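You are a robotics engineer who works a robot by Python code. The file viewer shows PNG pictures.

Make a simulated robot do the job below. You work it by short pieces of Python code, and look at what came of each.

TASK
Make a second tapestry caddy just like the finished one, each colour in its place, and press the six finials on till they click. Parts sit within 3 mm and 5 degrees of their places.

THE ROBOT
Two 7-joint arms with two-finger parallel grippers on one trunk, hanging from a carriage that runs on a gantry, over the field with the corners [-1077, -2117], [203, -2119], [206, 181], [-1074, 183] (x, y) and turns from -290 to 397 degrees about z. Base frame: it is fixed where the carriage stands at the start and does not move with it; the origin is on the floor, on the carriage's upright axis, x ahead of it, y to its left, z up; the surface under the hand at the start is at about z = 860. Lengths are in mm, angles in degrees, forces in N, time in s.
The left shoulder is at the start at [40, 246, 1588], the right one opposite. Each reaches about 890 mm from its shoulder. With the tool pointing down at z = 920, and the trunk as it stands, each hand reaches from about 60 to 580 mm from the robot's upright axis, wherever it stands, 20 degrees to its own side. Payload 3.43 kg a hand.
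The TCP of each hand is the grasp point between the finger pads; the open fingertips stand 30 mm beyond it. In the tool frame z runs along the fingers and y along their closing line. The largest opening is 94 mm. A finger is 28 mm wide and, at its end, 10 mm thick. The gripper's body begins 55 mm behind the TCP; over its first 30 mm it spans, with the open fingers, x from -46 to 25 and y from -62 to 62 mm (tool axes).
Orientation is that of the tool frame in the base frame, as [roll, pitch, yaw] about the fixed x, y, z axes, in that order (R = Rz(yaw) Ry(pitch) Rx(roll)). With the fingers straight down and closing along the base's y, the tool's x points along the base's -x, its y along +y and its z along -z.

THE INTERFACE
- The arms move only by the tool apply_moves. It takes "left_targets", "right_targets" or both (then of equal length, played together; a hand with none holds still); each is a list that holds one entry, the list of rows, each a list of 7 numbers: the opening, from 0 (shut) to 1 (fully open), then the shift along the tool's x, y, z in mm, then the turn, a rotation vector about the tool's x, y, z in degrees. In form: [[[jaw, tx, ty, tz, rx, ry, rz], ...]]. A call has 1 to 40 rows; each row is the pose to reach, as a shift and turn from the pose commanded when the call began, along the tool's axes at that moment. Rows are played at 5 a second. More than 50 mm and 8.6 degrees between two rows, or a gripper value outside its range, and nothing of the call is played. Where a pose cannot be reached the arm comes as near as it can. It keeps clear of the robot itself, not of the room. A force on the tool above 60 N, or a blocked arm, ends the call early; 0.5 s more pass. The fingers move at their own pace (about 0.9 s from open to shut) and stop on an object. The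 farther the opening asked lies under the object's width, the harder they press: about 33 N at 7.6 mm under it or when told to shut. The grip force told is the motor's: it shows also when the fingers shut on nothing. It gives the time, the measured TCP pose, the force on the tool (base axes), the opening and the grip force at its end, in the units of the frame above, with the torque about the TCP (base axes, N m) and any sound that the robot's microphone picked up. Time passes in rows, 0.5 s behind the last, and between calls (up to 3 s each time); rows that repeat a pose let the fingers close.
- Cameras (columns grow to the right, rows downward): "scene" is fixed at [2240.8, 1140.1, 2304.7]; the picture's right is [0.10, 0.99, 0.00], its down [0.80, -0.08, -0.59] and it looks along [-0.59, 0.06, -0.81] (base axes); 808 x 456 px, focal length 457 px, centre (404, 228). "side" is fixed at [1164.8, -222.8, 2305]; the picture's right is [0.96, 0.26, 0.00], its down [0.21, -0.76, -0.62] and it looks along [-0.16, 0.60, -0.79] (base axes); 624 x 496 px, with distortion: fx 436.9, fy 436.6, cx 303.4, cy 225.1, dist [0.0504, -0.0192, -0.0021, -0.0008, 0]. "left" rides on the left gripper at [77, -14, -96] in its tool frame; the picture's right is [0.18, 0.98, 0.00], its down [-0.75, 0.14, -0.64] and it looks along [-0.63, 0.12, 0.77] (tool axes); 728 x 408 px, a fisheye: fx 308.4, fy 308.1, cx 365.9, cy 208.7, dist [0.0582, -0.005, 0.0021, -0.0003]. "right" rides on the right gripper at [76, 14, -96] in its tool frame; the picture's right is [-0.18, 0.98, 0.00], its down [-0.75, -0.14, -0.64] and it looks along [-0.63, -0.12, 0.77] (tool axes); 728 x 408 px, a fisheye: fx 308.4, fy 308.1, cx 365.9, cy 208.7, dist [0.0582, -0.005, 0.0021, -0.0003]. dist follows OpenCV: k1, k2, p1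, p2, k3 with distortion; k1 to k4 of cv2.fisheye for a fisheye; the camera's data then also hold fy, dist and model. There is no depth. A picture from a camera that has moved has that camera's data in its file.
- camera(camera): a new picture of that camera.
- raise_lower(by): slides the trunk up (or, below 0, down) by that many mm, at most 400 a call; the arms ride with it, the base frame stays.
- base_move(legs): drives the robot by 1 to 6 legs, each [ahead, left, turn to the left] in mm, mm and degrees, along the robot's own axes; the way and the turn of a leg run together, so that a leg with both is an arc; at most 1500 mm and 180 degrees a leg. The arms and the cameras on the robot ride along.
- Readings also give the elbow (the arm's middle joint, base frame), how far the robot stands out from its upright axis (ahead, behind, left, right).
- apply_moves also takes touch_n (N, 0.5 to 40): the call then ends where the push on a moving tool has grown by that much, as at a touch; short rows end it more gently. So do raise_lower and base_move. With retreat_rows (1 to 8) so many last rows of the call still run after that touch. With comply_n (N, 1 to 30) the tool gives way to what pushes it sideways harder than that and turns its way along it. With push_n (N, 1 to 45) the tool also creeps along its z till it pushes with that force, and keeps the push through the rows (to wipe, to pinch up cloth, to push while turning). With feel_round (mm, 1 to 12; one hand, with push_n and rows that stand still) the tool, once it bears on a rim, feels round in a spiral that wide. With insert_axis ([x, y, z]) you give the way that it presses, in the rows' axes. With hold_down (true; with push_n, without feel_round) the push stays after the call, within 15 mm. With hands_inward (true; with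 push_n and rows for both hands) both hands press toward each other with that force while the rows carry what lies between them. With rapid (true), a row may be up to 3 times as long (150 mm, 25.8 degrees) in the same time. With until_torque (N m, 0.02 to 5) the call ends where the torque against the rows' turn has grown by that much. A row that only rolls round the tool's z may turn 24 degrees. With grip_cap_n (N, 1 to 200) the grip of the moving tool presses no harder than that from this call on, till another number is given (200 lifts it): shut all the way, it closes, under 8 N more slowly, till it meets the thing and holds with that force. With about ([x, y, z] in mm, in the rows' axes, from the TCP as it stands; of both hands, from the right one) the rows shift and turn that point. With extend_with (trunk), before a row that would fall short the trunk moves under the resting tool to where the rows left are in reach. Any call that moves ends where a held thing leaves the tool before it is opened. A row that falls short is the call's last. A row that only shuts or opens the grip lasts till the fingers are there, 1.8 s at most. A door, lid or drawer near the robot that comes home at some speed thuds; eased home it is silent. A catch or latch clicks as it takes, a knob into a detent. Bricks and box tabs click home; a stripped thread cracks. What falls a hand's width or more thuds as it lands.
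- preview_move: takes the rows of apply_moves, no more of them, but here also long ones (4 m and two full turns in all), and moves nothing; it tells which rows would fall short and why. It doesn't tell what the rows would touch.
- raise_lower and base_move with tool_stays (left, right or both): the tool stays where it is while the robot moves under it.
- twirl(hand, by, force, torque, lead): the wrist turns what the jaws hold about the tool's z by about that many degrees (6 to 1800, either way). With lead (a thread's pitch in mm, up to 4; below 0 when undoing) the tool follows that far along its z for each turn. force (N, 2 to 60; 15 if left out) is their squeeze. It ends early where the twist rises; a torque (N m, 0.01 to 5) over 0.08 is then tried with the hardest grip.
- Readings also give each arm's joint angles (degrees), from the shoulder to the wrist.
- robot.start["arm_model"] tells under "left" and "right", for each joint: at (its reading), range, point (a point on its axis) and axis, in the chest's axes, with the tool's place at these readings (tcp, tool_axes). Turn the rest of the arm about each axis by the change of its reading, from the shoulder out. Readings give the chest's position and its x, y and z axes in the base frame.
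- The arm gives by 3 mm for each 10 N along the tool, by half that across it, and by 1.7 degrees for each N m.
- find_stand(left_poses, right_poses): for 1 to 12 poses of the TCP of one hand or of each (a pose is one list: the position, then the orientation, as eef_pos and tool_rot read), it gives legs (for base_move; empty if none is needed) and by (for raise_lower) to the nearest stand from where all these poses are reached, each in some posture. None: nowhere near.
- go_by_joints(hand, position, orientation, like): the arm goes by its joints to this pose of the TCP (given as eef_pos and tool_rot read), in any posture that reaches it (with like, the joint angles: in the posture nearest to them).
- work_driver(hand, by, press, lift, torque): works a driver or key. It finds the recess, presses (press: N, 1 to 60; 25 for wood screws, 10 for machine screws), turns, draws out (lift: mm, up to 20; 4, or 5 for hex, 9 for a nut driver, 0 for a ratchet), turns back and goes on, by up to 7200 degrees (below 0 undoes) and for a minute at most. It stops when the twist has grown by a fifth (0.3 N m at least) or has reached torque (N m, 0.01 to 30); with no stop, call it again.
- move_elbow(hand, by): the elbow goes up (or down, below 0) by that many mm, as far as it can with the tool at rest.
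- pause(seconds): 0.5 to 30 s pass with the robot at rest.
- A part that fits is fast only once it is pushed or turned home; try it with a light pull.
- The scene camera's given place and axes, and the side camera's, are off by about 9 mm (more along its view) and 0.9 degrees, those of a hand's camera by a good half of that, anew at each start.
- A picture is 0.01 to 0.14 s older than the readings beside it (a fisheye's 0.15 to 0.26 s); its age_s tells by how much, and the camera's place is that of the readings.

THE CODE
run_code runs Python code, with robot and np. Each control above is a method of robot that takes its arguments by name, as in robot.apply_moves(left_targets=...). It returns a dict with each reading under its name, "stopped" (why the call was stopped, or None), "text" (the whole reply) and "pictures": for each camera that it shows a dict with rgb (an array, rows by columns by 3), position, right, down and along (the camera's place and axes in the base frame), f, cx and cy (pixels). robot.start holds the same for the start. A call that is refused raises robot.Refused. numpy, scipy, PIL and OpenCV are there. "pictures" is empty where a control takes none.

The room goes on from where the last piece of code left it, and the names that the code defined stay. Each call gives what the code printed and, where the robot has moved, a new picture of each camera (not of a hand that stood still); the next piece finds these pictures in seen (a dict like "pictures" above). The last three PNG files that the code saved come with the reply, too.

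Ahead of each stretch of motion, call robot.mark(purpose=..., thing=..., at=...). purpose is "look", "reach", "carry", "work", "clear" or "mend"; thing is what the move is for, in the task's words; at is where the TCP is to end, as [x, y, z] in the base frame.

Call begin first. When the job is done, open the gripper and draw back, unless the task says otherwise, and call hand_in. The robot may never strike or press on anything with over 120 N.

Request:
begin()

```text
The code runs in /workdir/runs/start0.
t: 0.0
left_eef_pos: [247.8, 304.2, 1113.5]
left_tool_rot: [-180.0, -0.1, 179.9]
left_force: [0.3, 0.9, -0.4]
left_ft_torque: [0.0, -0.01, 0.06]
left_grip_width: 94.0
left_grip_force: 0.1
left_joint angles: [-30.7, -2.1, 7.7, 129.3, 14.0, -98.8, -21.6]
left_elbow: [-107.0, 237.9, 1278.3]
right_eef_pos: [463.0, 23.6, 1214.8]
right_tool_rot: [180.0, 0.0, 180.0]
right_force: [-1.0, 0.3, 0.7]
right_ft_torque: [-0.04, 0.02, 0.01]
right_grip_width: 94.2
right_grip_force: 0.1
right_joint angles: [21.5, -9.0, -36.2, 91.1, 14.0, -114.2, 24.0]
right_elbow: [186.2, -176.3, 1288.0]
trunk travel left (down, up): [-741.0, 40.0]
robot x, y, heading: [2.2, -1.9, 0.1]
stands out: [514.0, 174.0, 366.0, 312.0]
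chest position: [0.2, -0.4, 1588.9]
chest axes: [[1.0, 0.0, 0.0], [0.0, 1.0, 0.0], [0.0, 0.0, 1.0]]
at 0 s; pictures: scene, right, left, side
```

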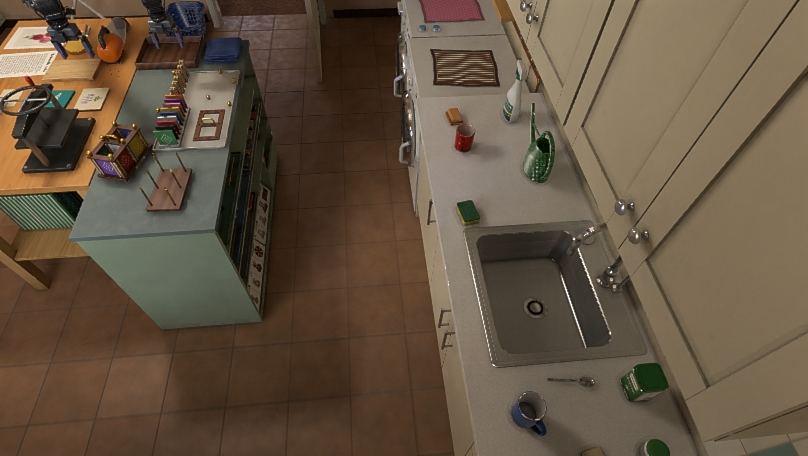

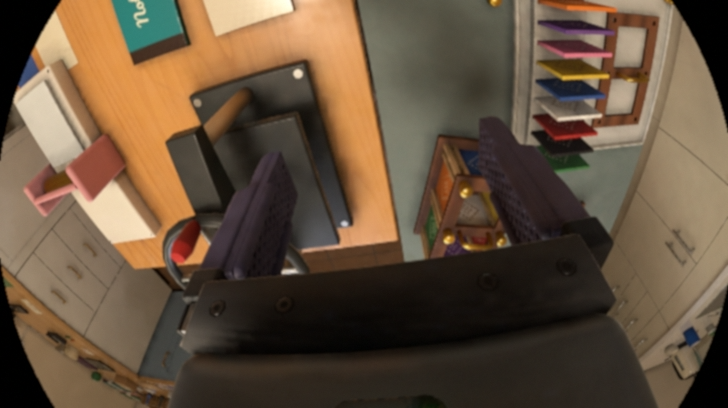

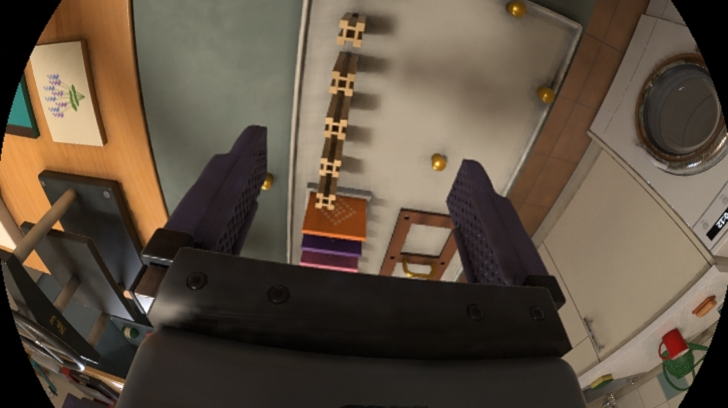

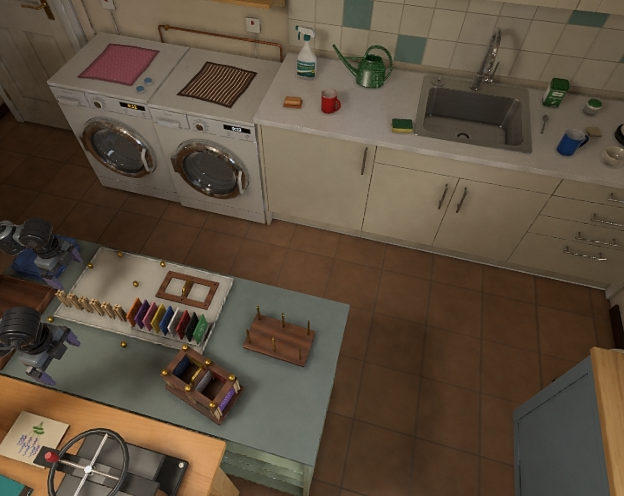

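```python
import numpy as np, cv2, json
from PIL import Image
print(robot.start.keys())
for k,v in robot.start['pictures'].items():
    print(k,{a:(b if a!='rgb' else b.shape) for a,b in v.items()})
print(robot.start['arm_model'])
def crop(p,box,s,name):
    im=p['rgb'] if isinstance(p,dict) else p
    x0,y0,x1,y1=box
    c=cv2.resize(im[y0:y1,x0:x1],None,fx=s,fy=s,interpolation=cv2.INTER_CUBIC)
    Image.fromarray(c).save(name)
P0=robot.start['pictures']
crop(P0['scene'],(70,50,260,230),6,'a.png')
crop(P0['side'],(40,235,330,435),5,'b.png')
```

```text
dict_keys(['stopped', 'text', 't', 'left_eef_pos', 'left_tool_rot', 'left_force', 'left_ft_torque', 'left_grip_width', 'left_grip_force', 'left_joint angles', 'left_elbow', 'right_eef_pos', 'right_tool_rot', 'right_force', 'right_ft_torque', 'right_grip_width', 'right_grip_force', 'right_joint angles', 'right_elbow', 'trunk travel left (down, up)', 'robot x, y, heading', 'stands out', 'chest position', 'chest axes', 'pictures', 'arm_model'])
scene {'position': array([2240.8, 1140.1, 2304.7]), 'right': array([0.1011, 0.9949, 0.    ]), 'down': array([ 0.8044, -0.0817, -0.5885]), 'along': array([-0.5855,  0.0595, -0.8085]), 'f': 457.3, 'cx': 404.0, 'cy': 228.0, 'age_s': 0.04, 'rgb': (456, 808, 3)}
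right {'position': array([ 385.9,   37.3, 1310.8]), 'right': array([0.1829, 0.9831, 0.0015]), 'down': array([ 0.7526, -0.141 ,  0.6432]), 'along': array([ 0.6325, -0.1166, -0.7657]), 'f': 308.4, 'cx': 365.9, 'cy': 208.7, 'fy': 308.1, 'dist': array([ 0.0582, -0.005 ,  0.0021, -0.0003]), 'model': 'fisheye', 'age_s': 0.237, 'rgb': (408, 728, 3)}
left {'position': array([ 171.3,  289.7, 1212. ]), 'right': array([-1.844e-01,  9.829e-01,  2.000e-04]), 'down': array([0.752 , 0.141 , 0.6439]), 'along': array([ 0.6329,  0.1189, -0.7651]), 'f': 308.4, 'cx': 365.9, 'cy': 208.7, 'fy': 308.1, 'dist': array([ 0.0582, -0.005 ,  0.0021, -0.0003]), 'model': 'fisheye', 'age_s': 0.21, 'rgb': (408, 728, 3)}
side {'position': array([1164.8, -222.8, 2305. ]), 'right': array([0.9647, 0.2635, 0.    ]), 'down': array([ 0.2069, -0.7575, -0.6192]), 'along': array([-0.1632,  0.5973, -0.7852]), 'f': 436.9, 'cx': 303.4, 'cy': 225.1, 'fy': 436.6, 'dist': array([ 0.0504, -0.0192, -0.0021, -0.0008,  0.    ]), 'model': 'radial', 'age_s': 0.033, 'rgb': (496, 624, 3)}
{'left': {'at': [-30.72, -2.13, 7.73, 129.28, 13.99, -98.81, -21.57], 'range': [[-66.0, 170.0], [-23.0, 147.0], [-147.0, 147.0], [2.0, 144.0], [-84.0, 84.0], [-115.0, 115.0], [-172.0, 172.0]], 'point': [[40.0, 173.2, 0.0], [40.0, 246.2, 0.0], [-11.9, 242.4, -87.3], [-106.4, 237.8, -307.0], [175.6, 275.7, -295.8], [247.4, 304.1, -283.8], [247.4, 304.1, -338.8]], 'axis': [[0.0, -1.0, 0.0], [0.8597, 0.0, -0.5108], [0.5105, 0.0372, 0.8591], [0.1345, -0.9902, -0.037], [-0.1425, -0.0563, 0.9882], [0.3676, -0.93, 0.0], [0.0, 0.0, 1.0]], 'slides': [False, False, False, False, False, False, False], 'tcp': [247.5, 304.1, -473.8], 'tool_axes': [[-1.0, 0.0, 0.0], [0.0, 1.0, 0.0], [0.0, 0.0, -1.0]]}, 'right': {'at': [21.46, -8.97, -36.22, 91.08, 13.99, -114.22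, 23.99], 'range': [[-66.0, 170.0], [-23.0, 147.0], [-147.0, 147.0], [2.0, 144.0], [-84.0, 84.0], [-115.0, 115.0], [-172.0, 172.0]], 'point': [[40.0, -173.2, 0.0], [40.0, -246.2, 0.0], [76.7, -230.3, -93.4], [184.9, -175.1, -299.5], [397.6, -5.6, -215.3], [462.7, 23.4, -183.2], [462.7, 23.4, -238.2]], 'axis': [[0.0, -1.0, 0.0], [-0.9306, 0.0, -0.3659], [0.3615, 0.1559, -0.9193], [0.5959, -0.7969, 0.0992], [0.3749, 0.1669, -0.9119], [0.4066, -0.9136, 0.0], [0.0001, 0.0001, -1.0]], 'slides': [False, False, False, False, False, False, False], 'tcp': [462.7, 23.4, -373.2], 'tool_axes': [[-1.0, 0.0, -0.0001], [0.0, 1.0, 0.0001], [0.0001, 0.0001, -1.0]]}}
at 0 s; pictures: a.png, b.png
```

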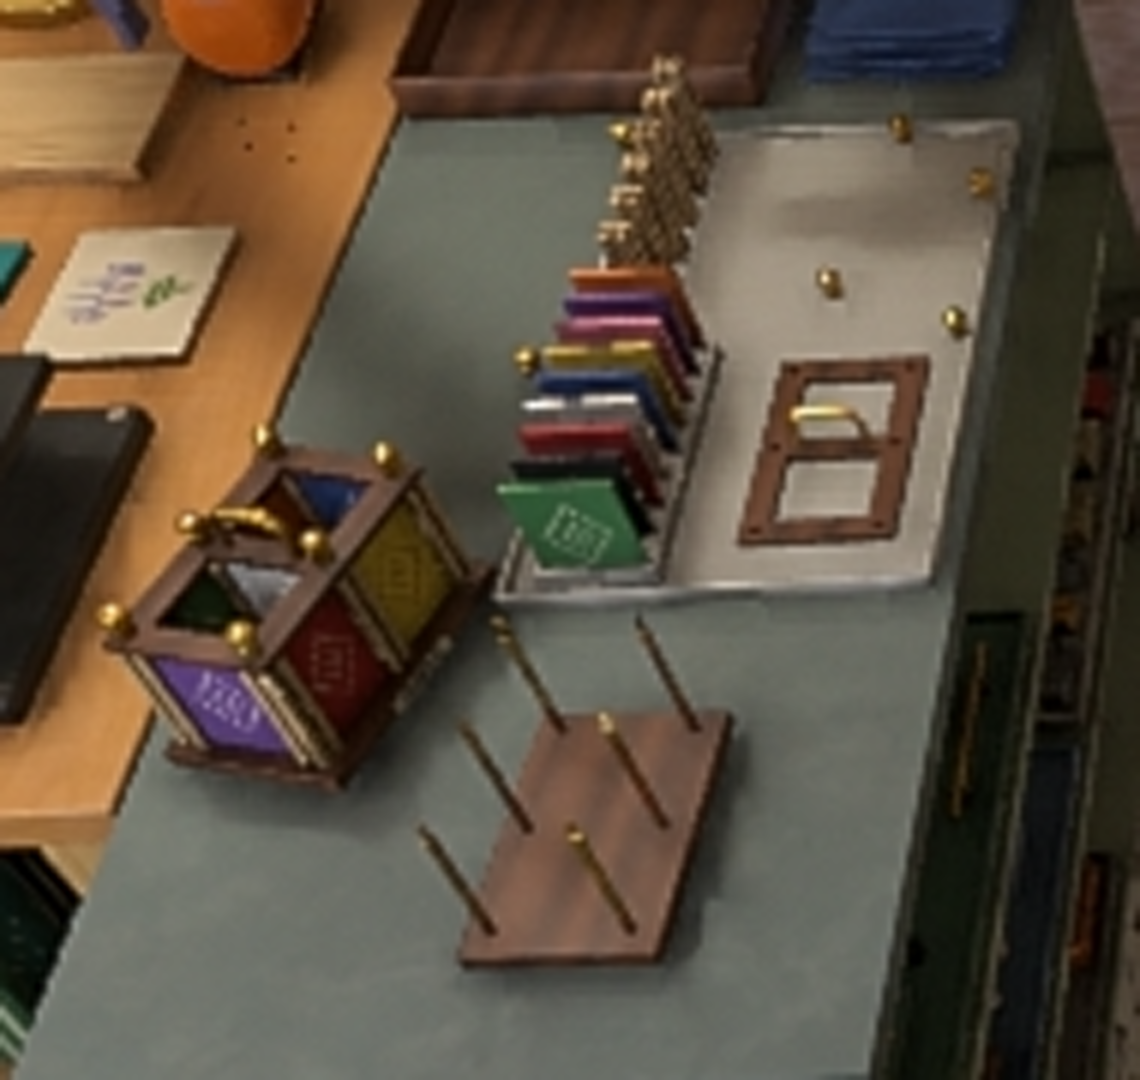

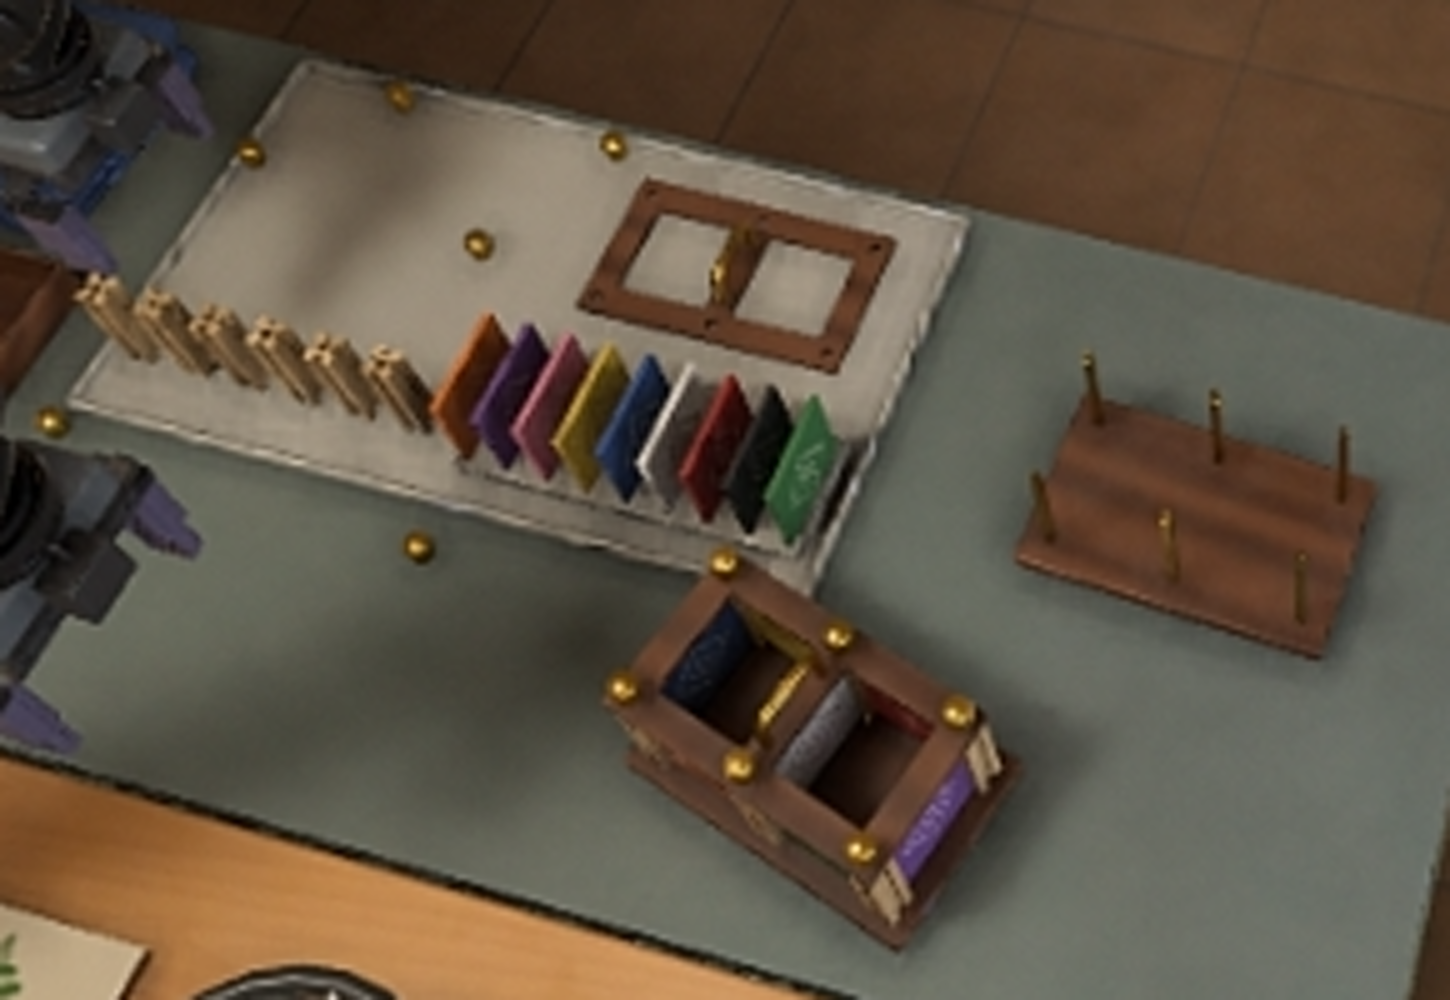

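```python
from scipy.spatial.transform import Rotation as Rot
from scipy.optimize import least_squares
def avgpic(cam,n=6):
    ps=[robot.camera(camera=cam)['pictures'][cam] for _ in range(n)]
    p=dict(ps[-1]); p['rgb']=np.clip(np.mean([q['rgb'].astype(float) for q in ps],0)+.5,0,255).astype(np.uint8)
    return p
def Kd(p): return np.array([[p['f'],0,p['cx']],[0,p.get('fy',p['f']),p['cy']],[0,0,1.]])
def axes(p):
    M=np.array([p['right'],p['down'],p['along']],float)
    u,s,vt=np.linalg.svd(M); return u@vt
def norm_uv(p,uv):
    uv=np.array(uv,float).reshape(-1,1,2)
    m=p.get('model')
    if m=='fisheye': n=cv2.fisheye.undistortPoints(uv,Kd(p),np.array(p['dist'],float).reshape(4,1))
    elif m=='radial': n=cv2.undistortPoints(uv,Kd(p),np.array(p['dist'],float))
    else: n=cv2.undistortPoints(uv,Kd(p),None)
    return n.reshape(-1,2)
def ray(p,uv):
    n=norm_uv(p,uv); d=np.c_[n,np.ones(len(n))]@axes(p)
    return d/np.linalg.norm(d,axis=1)[:,None]
def onz(p,uv,z):
    d=ray(p,uv); t=(z-p['position'][2])/d[:,2]
    return p['position']+d*t[:,None]
def proj(p,X):
    X=np.array(X,float).reshape(-1,3); c=(X-p['position'])@axes(p).T
    m=p.get('model'); fy=p.get('fy',p['f'])
    if m=='fisheye':
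        r=np.hypot(c[:,0],c[:,1])+1e-12; th=np.arctan2(r,c[:,2]); k=p['dist']
        td=th*(1+k[0]*th**2+k[1]*th**4+k[2]*th**6+k[3]*th**8)
        return np.c_[p['f']*td*c[:,0]/r+p['cx'],fy*td*c[:,1]/r+p['cy']]
    d=np.array(p['dist'],float) if m=='radial' else np.zeros(5)
    return cv2.projectPoints(c.reshape(-1,1,3),np.zeros(3),np.zeros(3),Kd(p),d)[0].reshape(-1,2)
def tri(obs):
    A=np.zeros((3,3));b=np.zeros(3)
    for p,uv in obs:
        d=ray(p,uv)[0];M=np.eye(3)-np.outer(d,d);A+=M;b+=M@p['position']
    X=np.linalg.solve(A,b)
    return X,[float(np.linalg.norm(proj(p,X)[0]-uv)) for p,uv in obs]
A0={c:avgpic(c,8) for c in ['scene','side','left','right']}
def gam(im,g=0.7): return (255*(im/255.)**g).astype(np.uint8)
crop(gam(A0['scene']['rgb']),(80,110,200,220),10,'a.png')
crop(gam(A0['side']['rgb']),(150,300,330,430),8,'b.png')
crop(gam(A0['right']['rgb']),(400,0,700,270),4,'c.png')
```

```text
at 0 s; pictures: a.png, b.png, c.png
```

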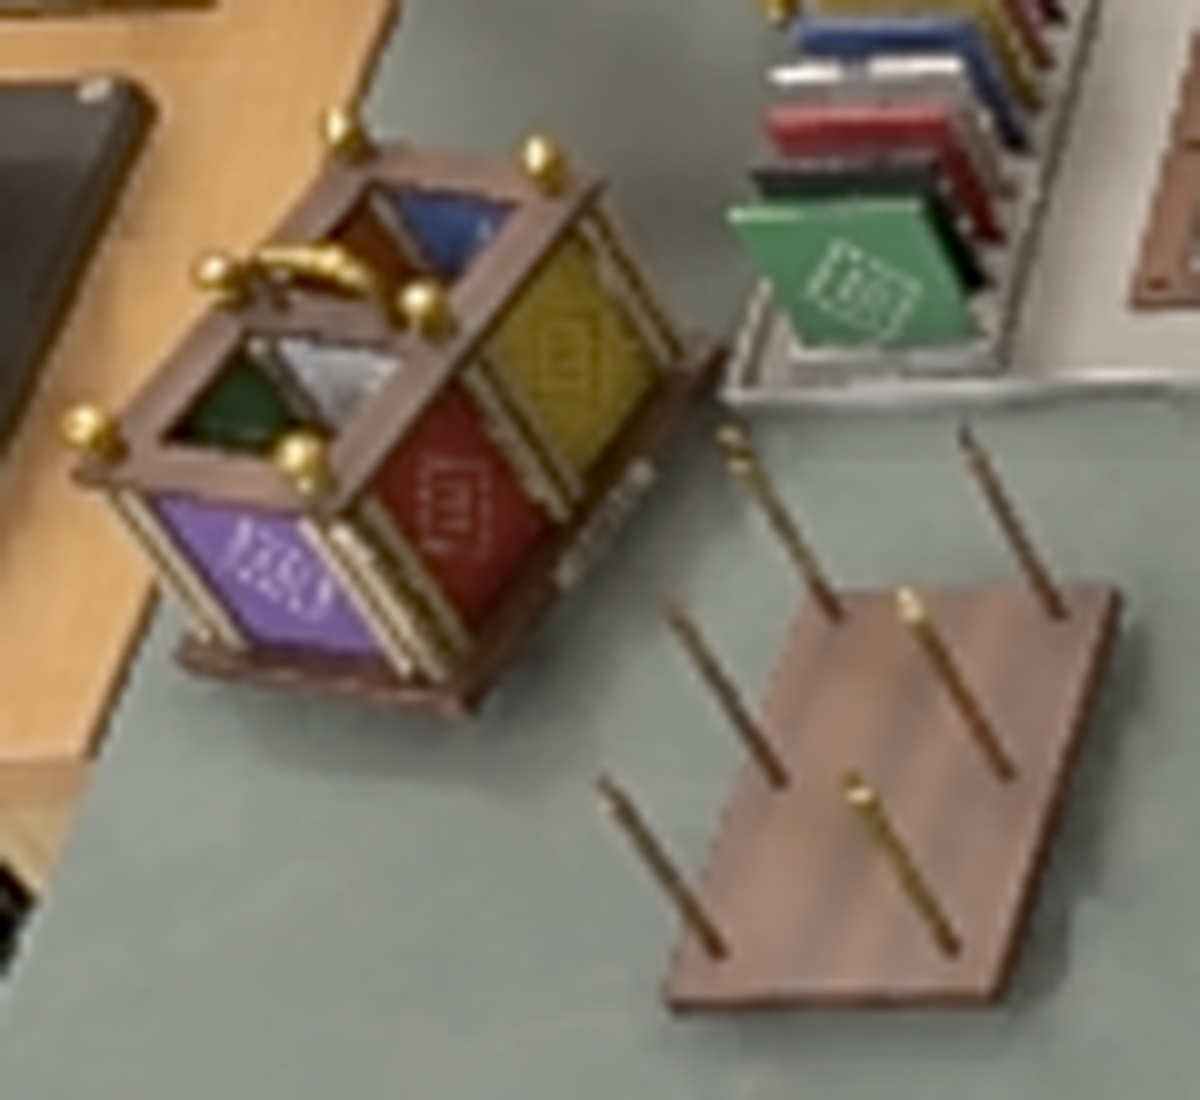

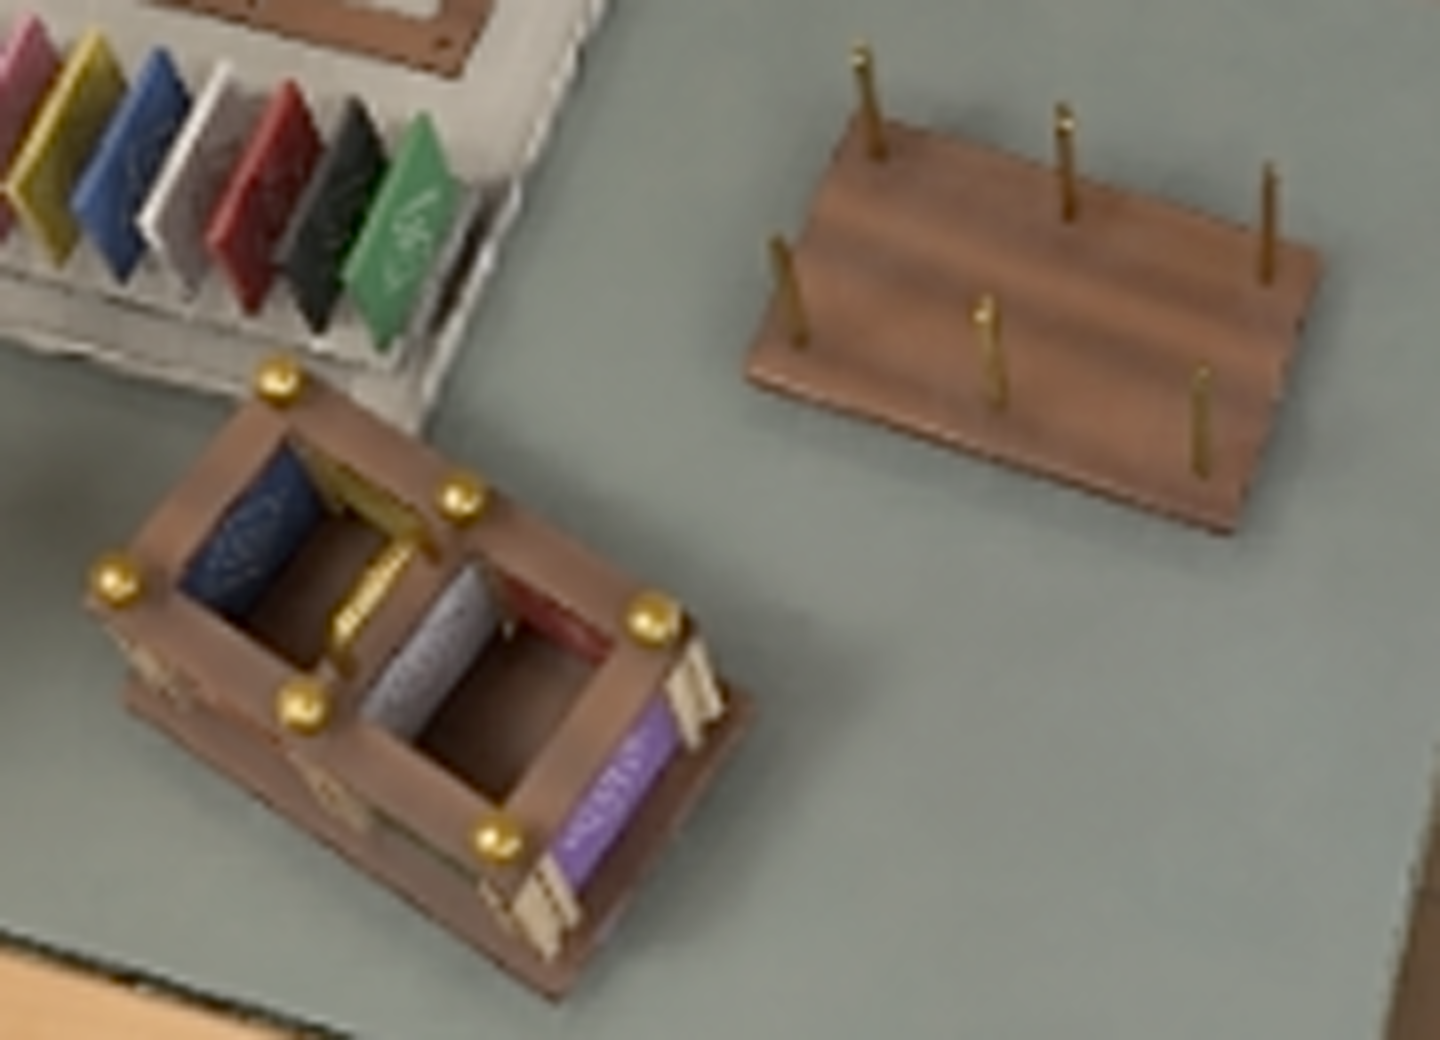

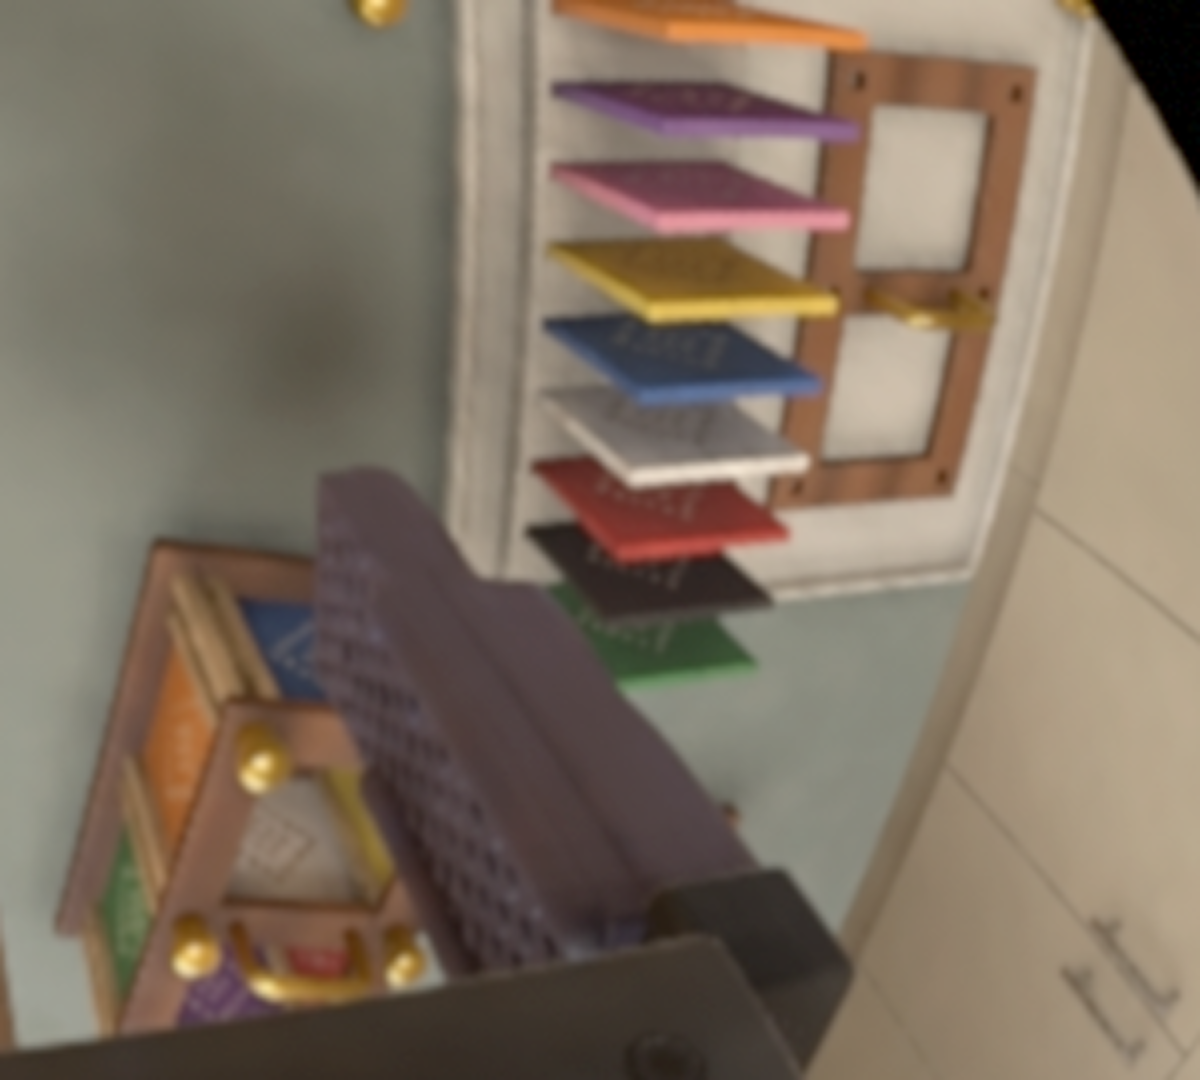

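```python
S,D,L0,R0=A0['scene'],A0['side'],A0['left'],A0['right']
def cp(box,s,uv): return np.array([box[0]+(uv[0]+.5)/s-.5,box[1]+(uv[1]+.5)/s-.5])
ba=(80,110);bb=(150,300)
# rods: (scene foot, scene top, side foot, side top)
rods={'x0y0':((838,620),(727,428),(802,345),(778,238)),
'x0y1':((1060,615),(963,425),(882,158),(860,45)),
'x1y0':((783,785),(668,598),(998,408),(985,295)),
'x1y1':((1010,778),(903,590),(1070,218),(1062,102)),
'x2y0':((720,955),(602,775),(1205,475),(1202,365)),
'x2y1':((955,952),(852,775),(1268,283),(1270,163))}
for k,(a,b,c,d) in rods.items():
    f=tri([(S,cp(ba,10,a)),(D,cp(bb,8,c))]);t=tri([(S,cp(ba,10,b)),(D,cp(bb,8,d))])
    print(k,f[0].round(1),np.round(f[1],1),t[0].round(1))
fin={'x0y0':((342,128),(117,580)),'x0y1':((540,158),(280,380)),'x1y0':((215,272),(303,705)),'x1y1':((422,302),(462,497)),'x2y0':((88,428),(497,838)),'x2y1':((298,460),(652,617))}
for k,(a,c) in fin.items():
    f=tri([(S,cp(ba,10,a)),(D,cp(bb,8,c))]);print(k,f[0].round(1),np.round(f[1],1))
S2=avgpic('scene',16);D2=avgpic('side',16)
crop(gam(S2['rgb']),(115,140,200,220),14,'a.png')
crop(gam(D2['rgb']),(235,300,325,375),14,'b.png')
crop(gam(L0['rgb']),(240,0,600,290),4,'c.png')
```

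```text
x0y0 [847.  293.5 926.7] [2.6 3.3] [ 846.4  293.4 1032.8]
x0y1 [851.  382.2 924.6] [2.6 3.1] [ 848.8  382.4 1028.4]
x1y0 [933.4 289.3 924.2] [3.  3.6] [ 932.9  291.1 1030.8]
x1y1 [937.  377.5 922.2] [2.9 3.4] [ 936.7  378.  1029.3]
x2y0 [1022.3  284.5  925.2] [3.  3.6] [1020.9  286.6 1029.2]
x2y1 [1025.3  372.2  920.4] [3.  3.5] [1024.5  375.6 1024.1]
x0y0 [ 664.5  104.3 1043.3] [1.8 2.6]
x0y1 [ 688.4  188.3 1041.4] [2.  2.7]
x1y0 [ 749.4   79.5 1045.6] [2.2 3.1]
x1y1 [ 772.4  163.7 1042.7] [2.1 2.9]
x2y0 [ 833.1   55.1 1044.3] [2.5 3.5]
x2y1 [ 856.7  139.7 1042.6] [2.6 3.6]
at 0 s; pictures: a.png, b.png, c.png
```

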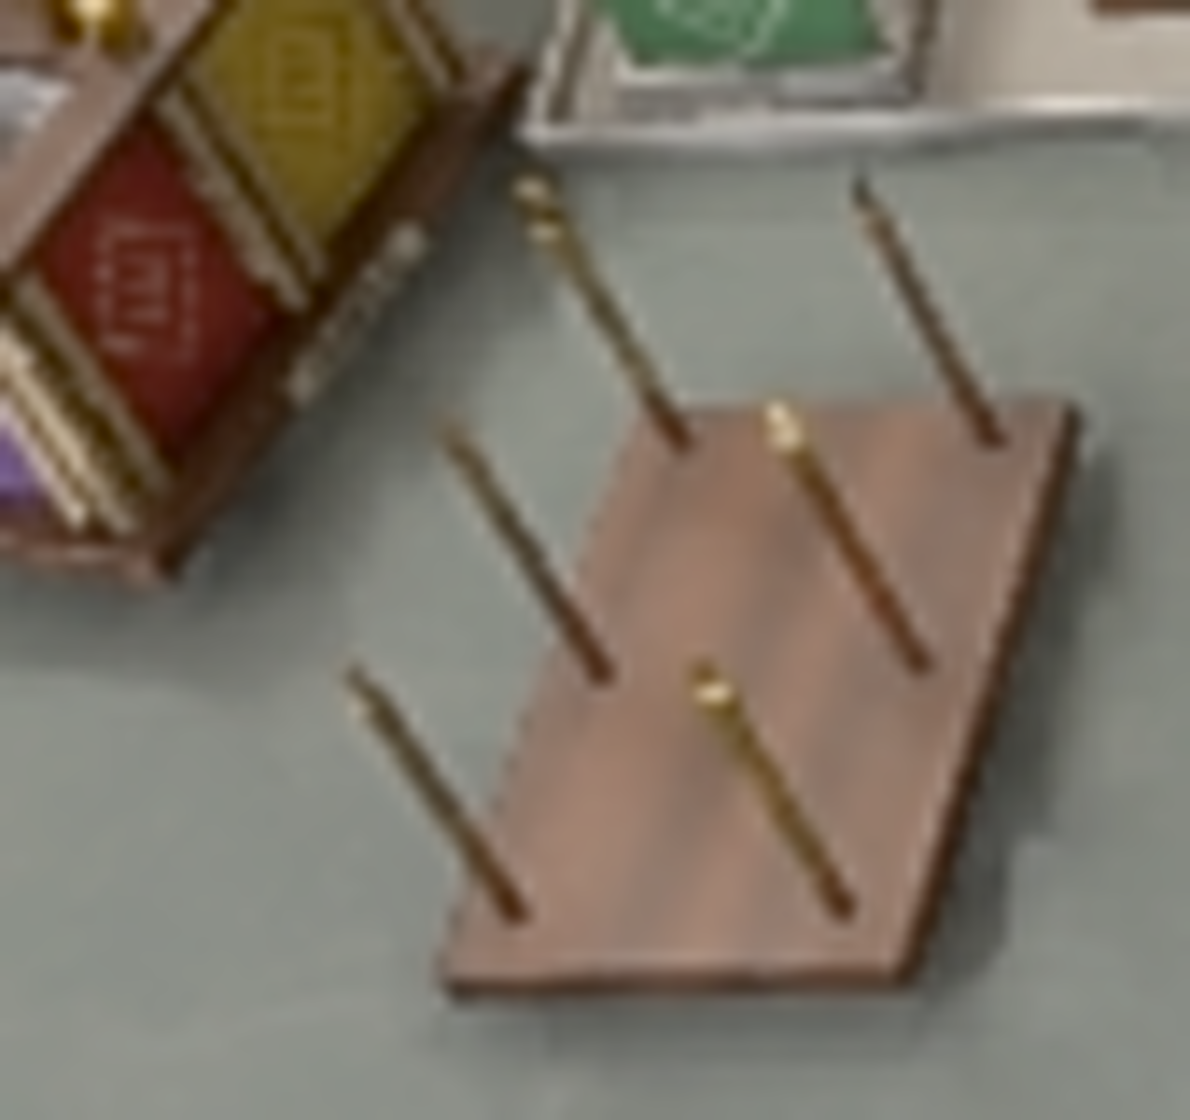

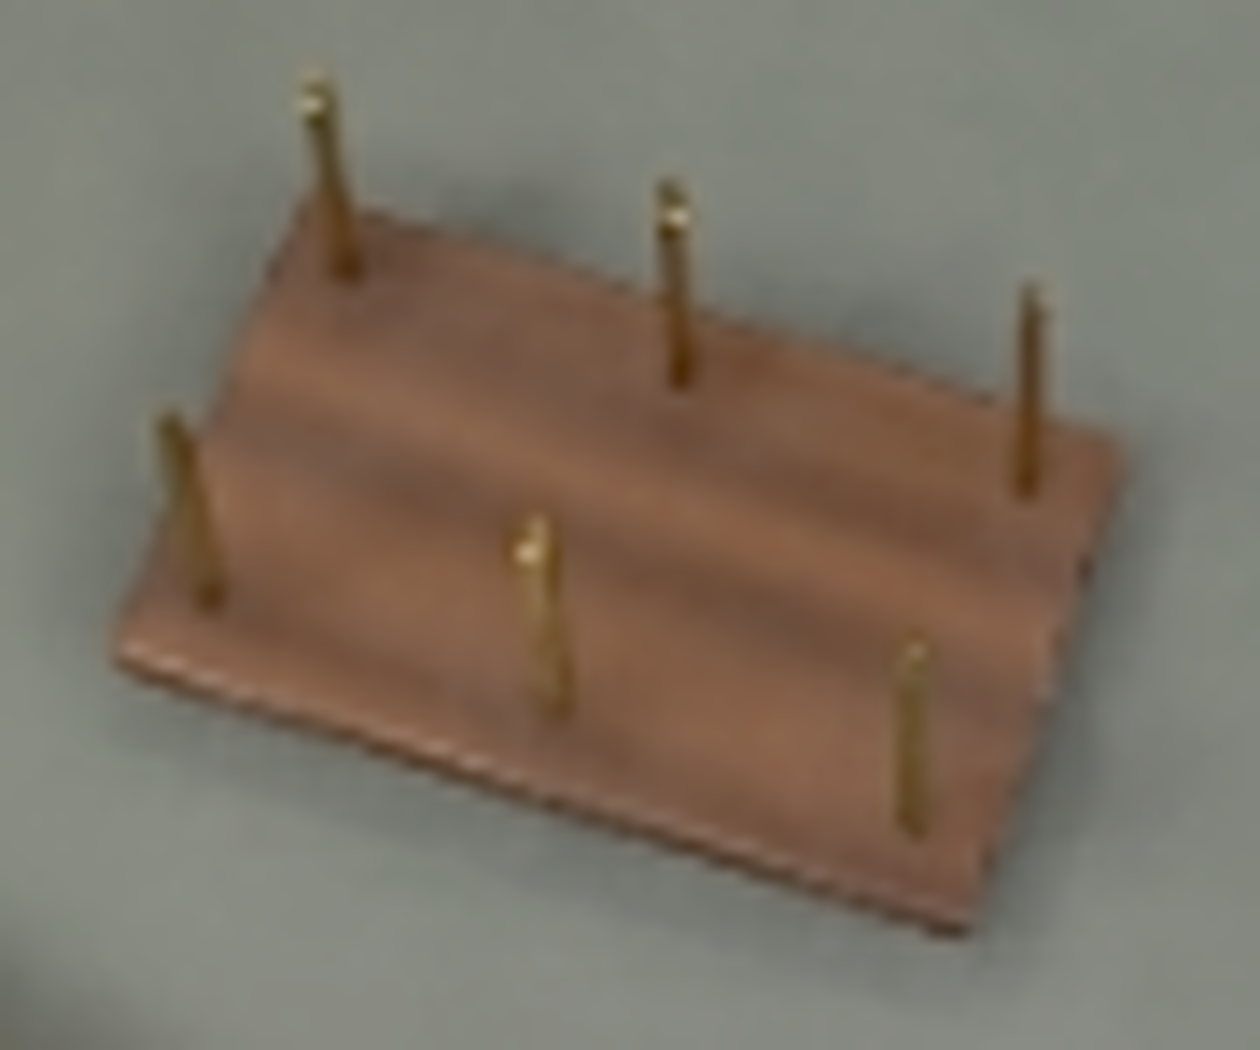

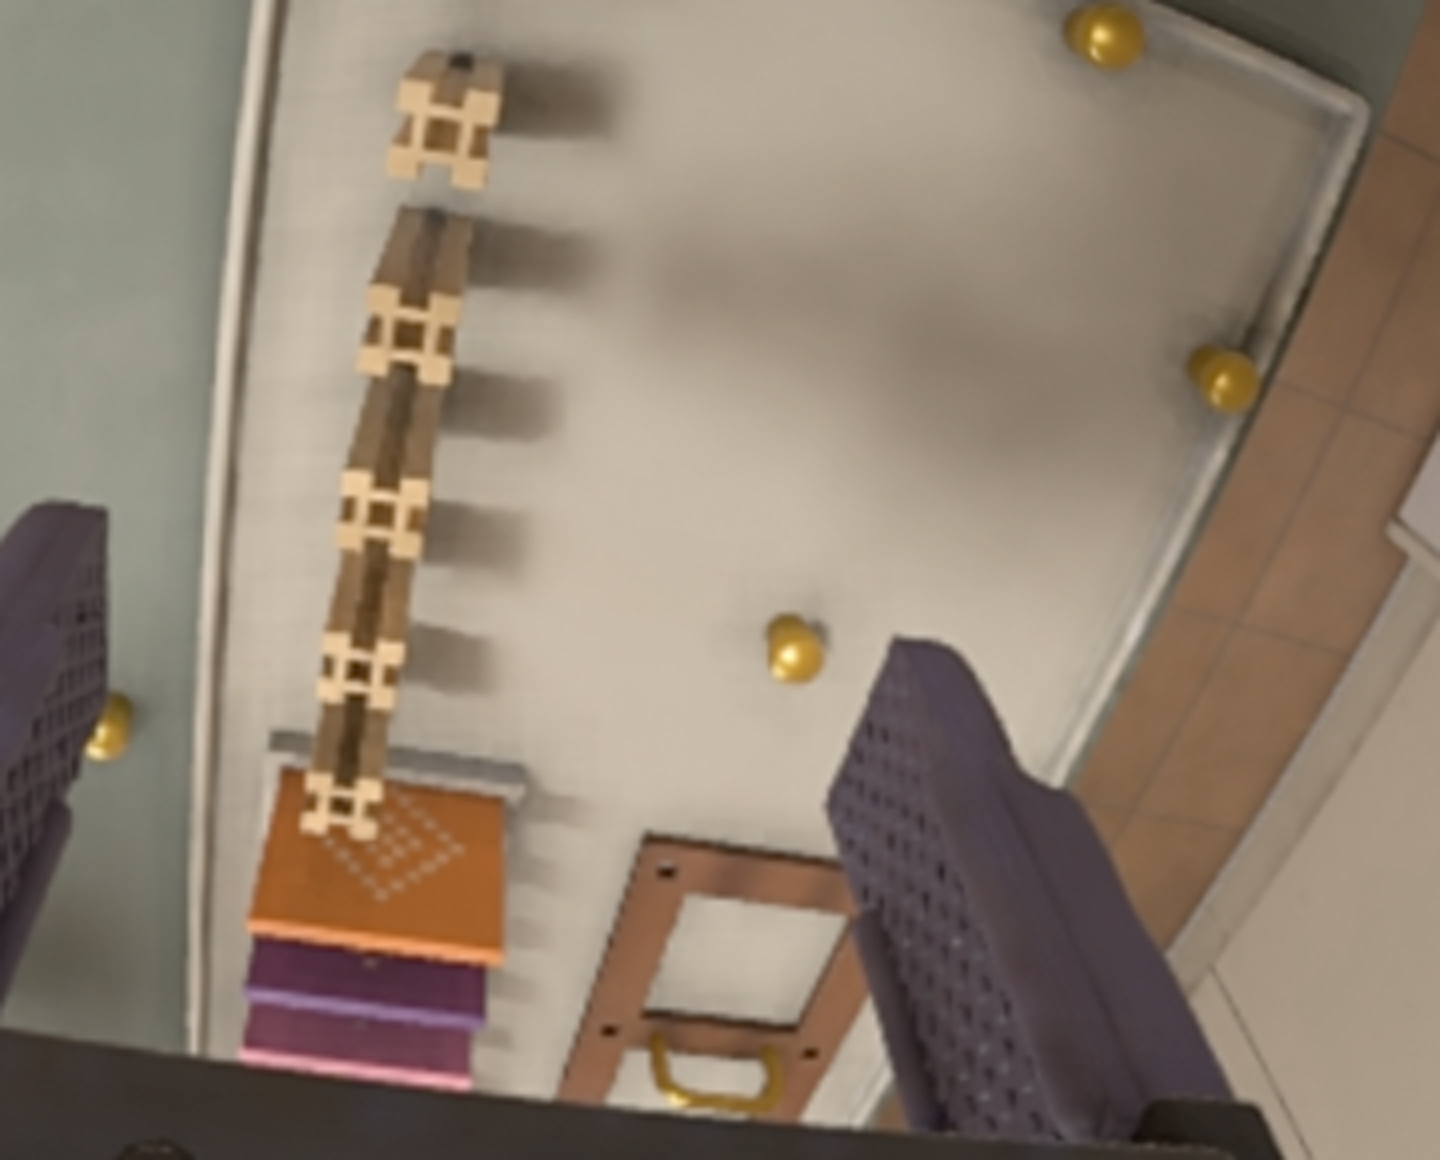

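```python
def L_(uv): return ('L',cp((240,0),4,uv))
def R_(uv): return ('R',cp((400,0),4,uv))
def D_(uv): return ('D',cp((40,235),5,uv))
def S_(uv): return ('S',cp((70,50),6,uv))
OB={
'fA':[L_((1113,36)),D_((250,153)),S_((900,127))],
'fB':[L_((1228,382)),D_((400,97)),S_((979,182))],
'fC':[D_((613,146)),S_((953,320))],
'fD':[L_((797,657)),D_((479,244)),S_((827,281))],
'fE':[D_((51,422)),S_((620,131))],
'fF':[D_((419,547)),S_((526,359)),R_((380,0))],
'h00':[L_((667,872)),R_((860,80)),D_((597,296)),S_((793,371))],
'h01':[R_((1016,93)),D_((651,191)),S_((911,367))],
'h10':[L_((608,1030)),R_((832,296)),D_((711,323)),S_((775,447))],
'h11':[L_((810,1053)),R_((986,294)),S_((895,442))],
'h20':[R_((797,488)),D_((826,353)),S_((755,529))],
'h21':[R_((942,478)),D_((876,246)),S_((879,523))],
'p0':[D_((100,292)),S_((668,66))],
'p1':[L_((443,133)),D_((160,305))],
'p2':[L_((409,335)),D_((215,322))],
'p3':[L_((382,514)),D_((270,335))],
'p4':[L_((359,670)),D_((327,352))],
'p5':[L_((341,804)),D_((385,362)),S_((616,232))],
'or0':[L_((250,924)),R_((670,35)),D_((432,408)),S_((571,273))],
'or1':[L_((503,954)),R_((865,42)),D_((490,316)),S_((675,270))],
'pu0':[R_((668,128)),D_((473,420)),L_((246,992))],'pu1':[R_((858,131)),D_((528,326)),L_((485,1024))],
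'ye0':[R_((650,312)),D_((555,441))],'ye1':[R_((835,303)),D_((609,345))],
're0':[R_((618,552)),D_((683,474))],'re1':[R_((788,533)),D_((732,376))],
'gr0':[D_((768,497)),S_((499,489))],'gr1':[R_((757,662)),D_((815,398)),S_((612,482))],
}
for k,(a,c) in fin.items(): OB['m'+k]=[('S',cp(ba,10,a)),('D',cp(bb,8,c))]
OB['mx0y0'].append(R_((262,768)));OB['mx1y0'].append(R_((195,955)));OB['mx1y1'].append(R_((403,965)))
for k,(a,b,c,d) in rods.items():
    OB['rf'+k]=[('S',cp(ba,10,a)),('D',cp(bb,8,c))];OB['rt'+k]=[('S',cp(ba,10,b)),('D',cp(bb,8,d))]
C0={'S':S,'D':D,'L':L0,'R':R0}
def adj(p,x):
    q=dict(p);q['position']=p['position']+x[:3];M=axes(p)@Rot.from_rotvec(np.radians(x[3:6])).as_matrix().T
    q['right'],q['down'],q['along']=M;return q
names=list(OB);X0=np.array([tri([(C0[c],uv) for c,uv in OB[n]])[0] for n in names])
def res(x):
    cs={c:adj(C0[c],x[6*i:6*i+6]) for i,c in enumerate('SDLR')}
    X=x[24:].reshape(-1,3);r=[]
    for n,P in zip(names,X):
        for c,uv in OB[n]: r+=list((proj(cs[c],P)[0]-uv)/0.5)
    for i,c in enumerate('SDLR'):
        r+=list(x[6*i:6*i+3]/(9 if i<2 else 3))+list(x[6*i+3:6*i+6]/(0.8 if i<2 else 0.4))
    return np.array(r)
so=least_squares(res,np.r_[np.zeros(24),X0.ravel()],loss='soft_l1')
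print(so.cost,so.x[:24].reshape(4,6).round(2))
W=dict(zip(names,so.x[24:].reshape(-1,3)))
Cc={c:adj(C0[c],so.x[6*i:6*i+6]) for i,c in enumerate('SDLR')}
for n in names: print(n,W[n].round(1),[round(float(np.linalg.norm(proj(Cc[c],W[n])[0]-uv)),1) for c,uv in OB[n]])
```

```text
16.30570980069927 [[-1.36  1.3  -2.5   1.61  0.04  0.15]
 [ 2.27  2.13 -3.62 -0.16 -0.29  0.01]
 [-0.26  2.22 -1.08  0.18  0.16  0.11]
 [ 0.16 -3.1   1.99 -0.11 -0.47 -0.32]]
fA [148.8 448.9 880.3] [0.1, 0.3, 0.1]
fB [229.4 524.1 880.1] [0.0, 0.0, 0.0]
fC [408.5 525.5 881.4] [0.0, 0.1]
fD [352.5 421.8 880.9] [0.1, 0.1, 0.4]
fE [137.6 217.6 877. ] [0.1, 0.1]
fF [425.6 202.3 873.8] [0.3, 0.3, 0.2]
h00 [453.3 407.2 874.9] [0.1, 0.1, 0.1, 0.2]
h01 [453.1 497.1 874. ] [0.2, 0.9, 0.2]
h10 [543.1 407.3 874.4] [0.1, 0.1, 0.3, 0.2]
h11 [542.4 497.1 875.4] [0.1, 0.2, 0.2]
h20 [632.8 407.7 874.3] [0.1, 0.1, 0.1]
h21 [633.4 497.9 874.5] [0.2, 0.5, 0.1]
p0 [164.6 287.9 952.8] [0.2, 0.3]
p1 [208.3 287.5 950.9] [0.1, 0.7]
p2 [251.9 287.5 951.1] [0.0, 0.1]
p3 [294.2 287.7 953. ] [0.0, 0.0]
p4 [337.5 287.6 952.4] [0.1, 0.4]
p5 [379.6 288.  953.6] [0.2, 0.4, 0.3]
or0 [429.2 265.7 953.9] [0.1, 0.3, 0.7, 0.1]
or1 [428.6 341.2 952.9] [0.2, 0.3, 0.5, 0.1]
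pu0 [458.  265.9 954.6] [0.1, 0.1, 0.1]
pu1 [457.7 340.7 954.9] [0.1, 0.7, 0.2]
ye0 [517.7 264.5 954.8] [0.1, 0.5]
ye1 [517.2 341.1 954. ] [0.1, 0.4]
re0 [607.9 265.6 952.9] [0.2, 0.5]
re1 [607.5 341.1 952.8] [0.1, 0.1]
gr0 [668.5 265.7 954.7] [0.2, 0.3]
gr1 [666.3 341.6 952.4] [0.2, 0.6, 0.2]
mx0y0 [649.7 119.3 993.3] [0.2, 0.2, 0.1]
mx0y1 [674.7 205.5 993.8] [0.0, 0.0]
mx1y0 [735.8  94.8 994. ] [0.2, 0.1, 0.2]
mx1y1 [760.5 180.7 994.1] [0.1, 0.1, 0.1]
mx2y0 [822.   69.8 992.9] [0.1, 0.1]
mx2y1 [847.3 156.7 994.9] [0.2, 0.2]
rfx0y0 [838.  314.3 880.6] [0.1, 0.1]
rtx0y0 [838.4 313.3 989.9] [0.4, 0.3]
rfx0y1 [842.8 404.6 881.4] [0.2, 0.1]
rtx0y1 [841.6 403.8 988.5] [0.3, 0.3]
rfx1y0 [926.7 310.3 878.7] [0.0, 0.0]
rtx1y0 [926.8 311.3 989.1] [0.3, 0.2]
rfx1y1 [930.8 400.  879.6] [0.1, 0.1]
rtx1y1 [931.3 399.5 990.2] [0.0, 0.0]
rfx2y0 [1017.8  305.5  880.3] [0.3, 0.3]
rtx2y0 [1017.1  307.   988. ] [0.1, 0.1]
rfx2y1 [1021.3  394.7  878.4] [0.2, 0.2]
rtx2y1 [1020.9  397.4  985.8] [0.3, 0.3]
at 0 s; pictures: none, as the robot has not moved
```

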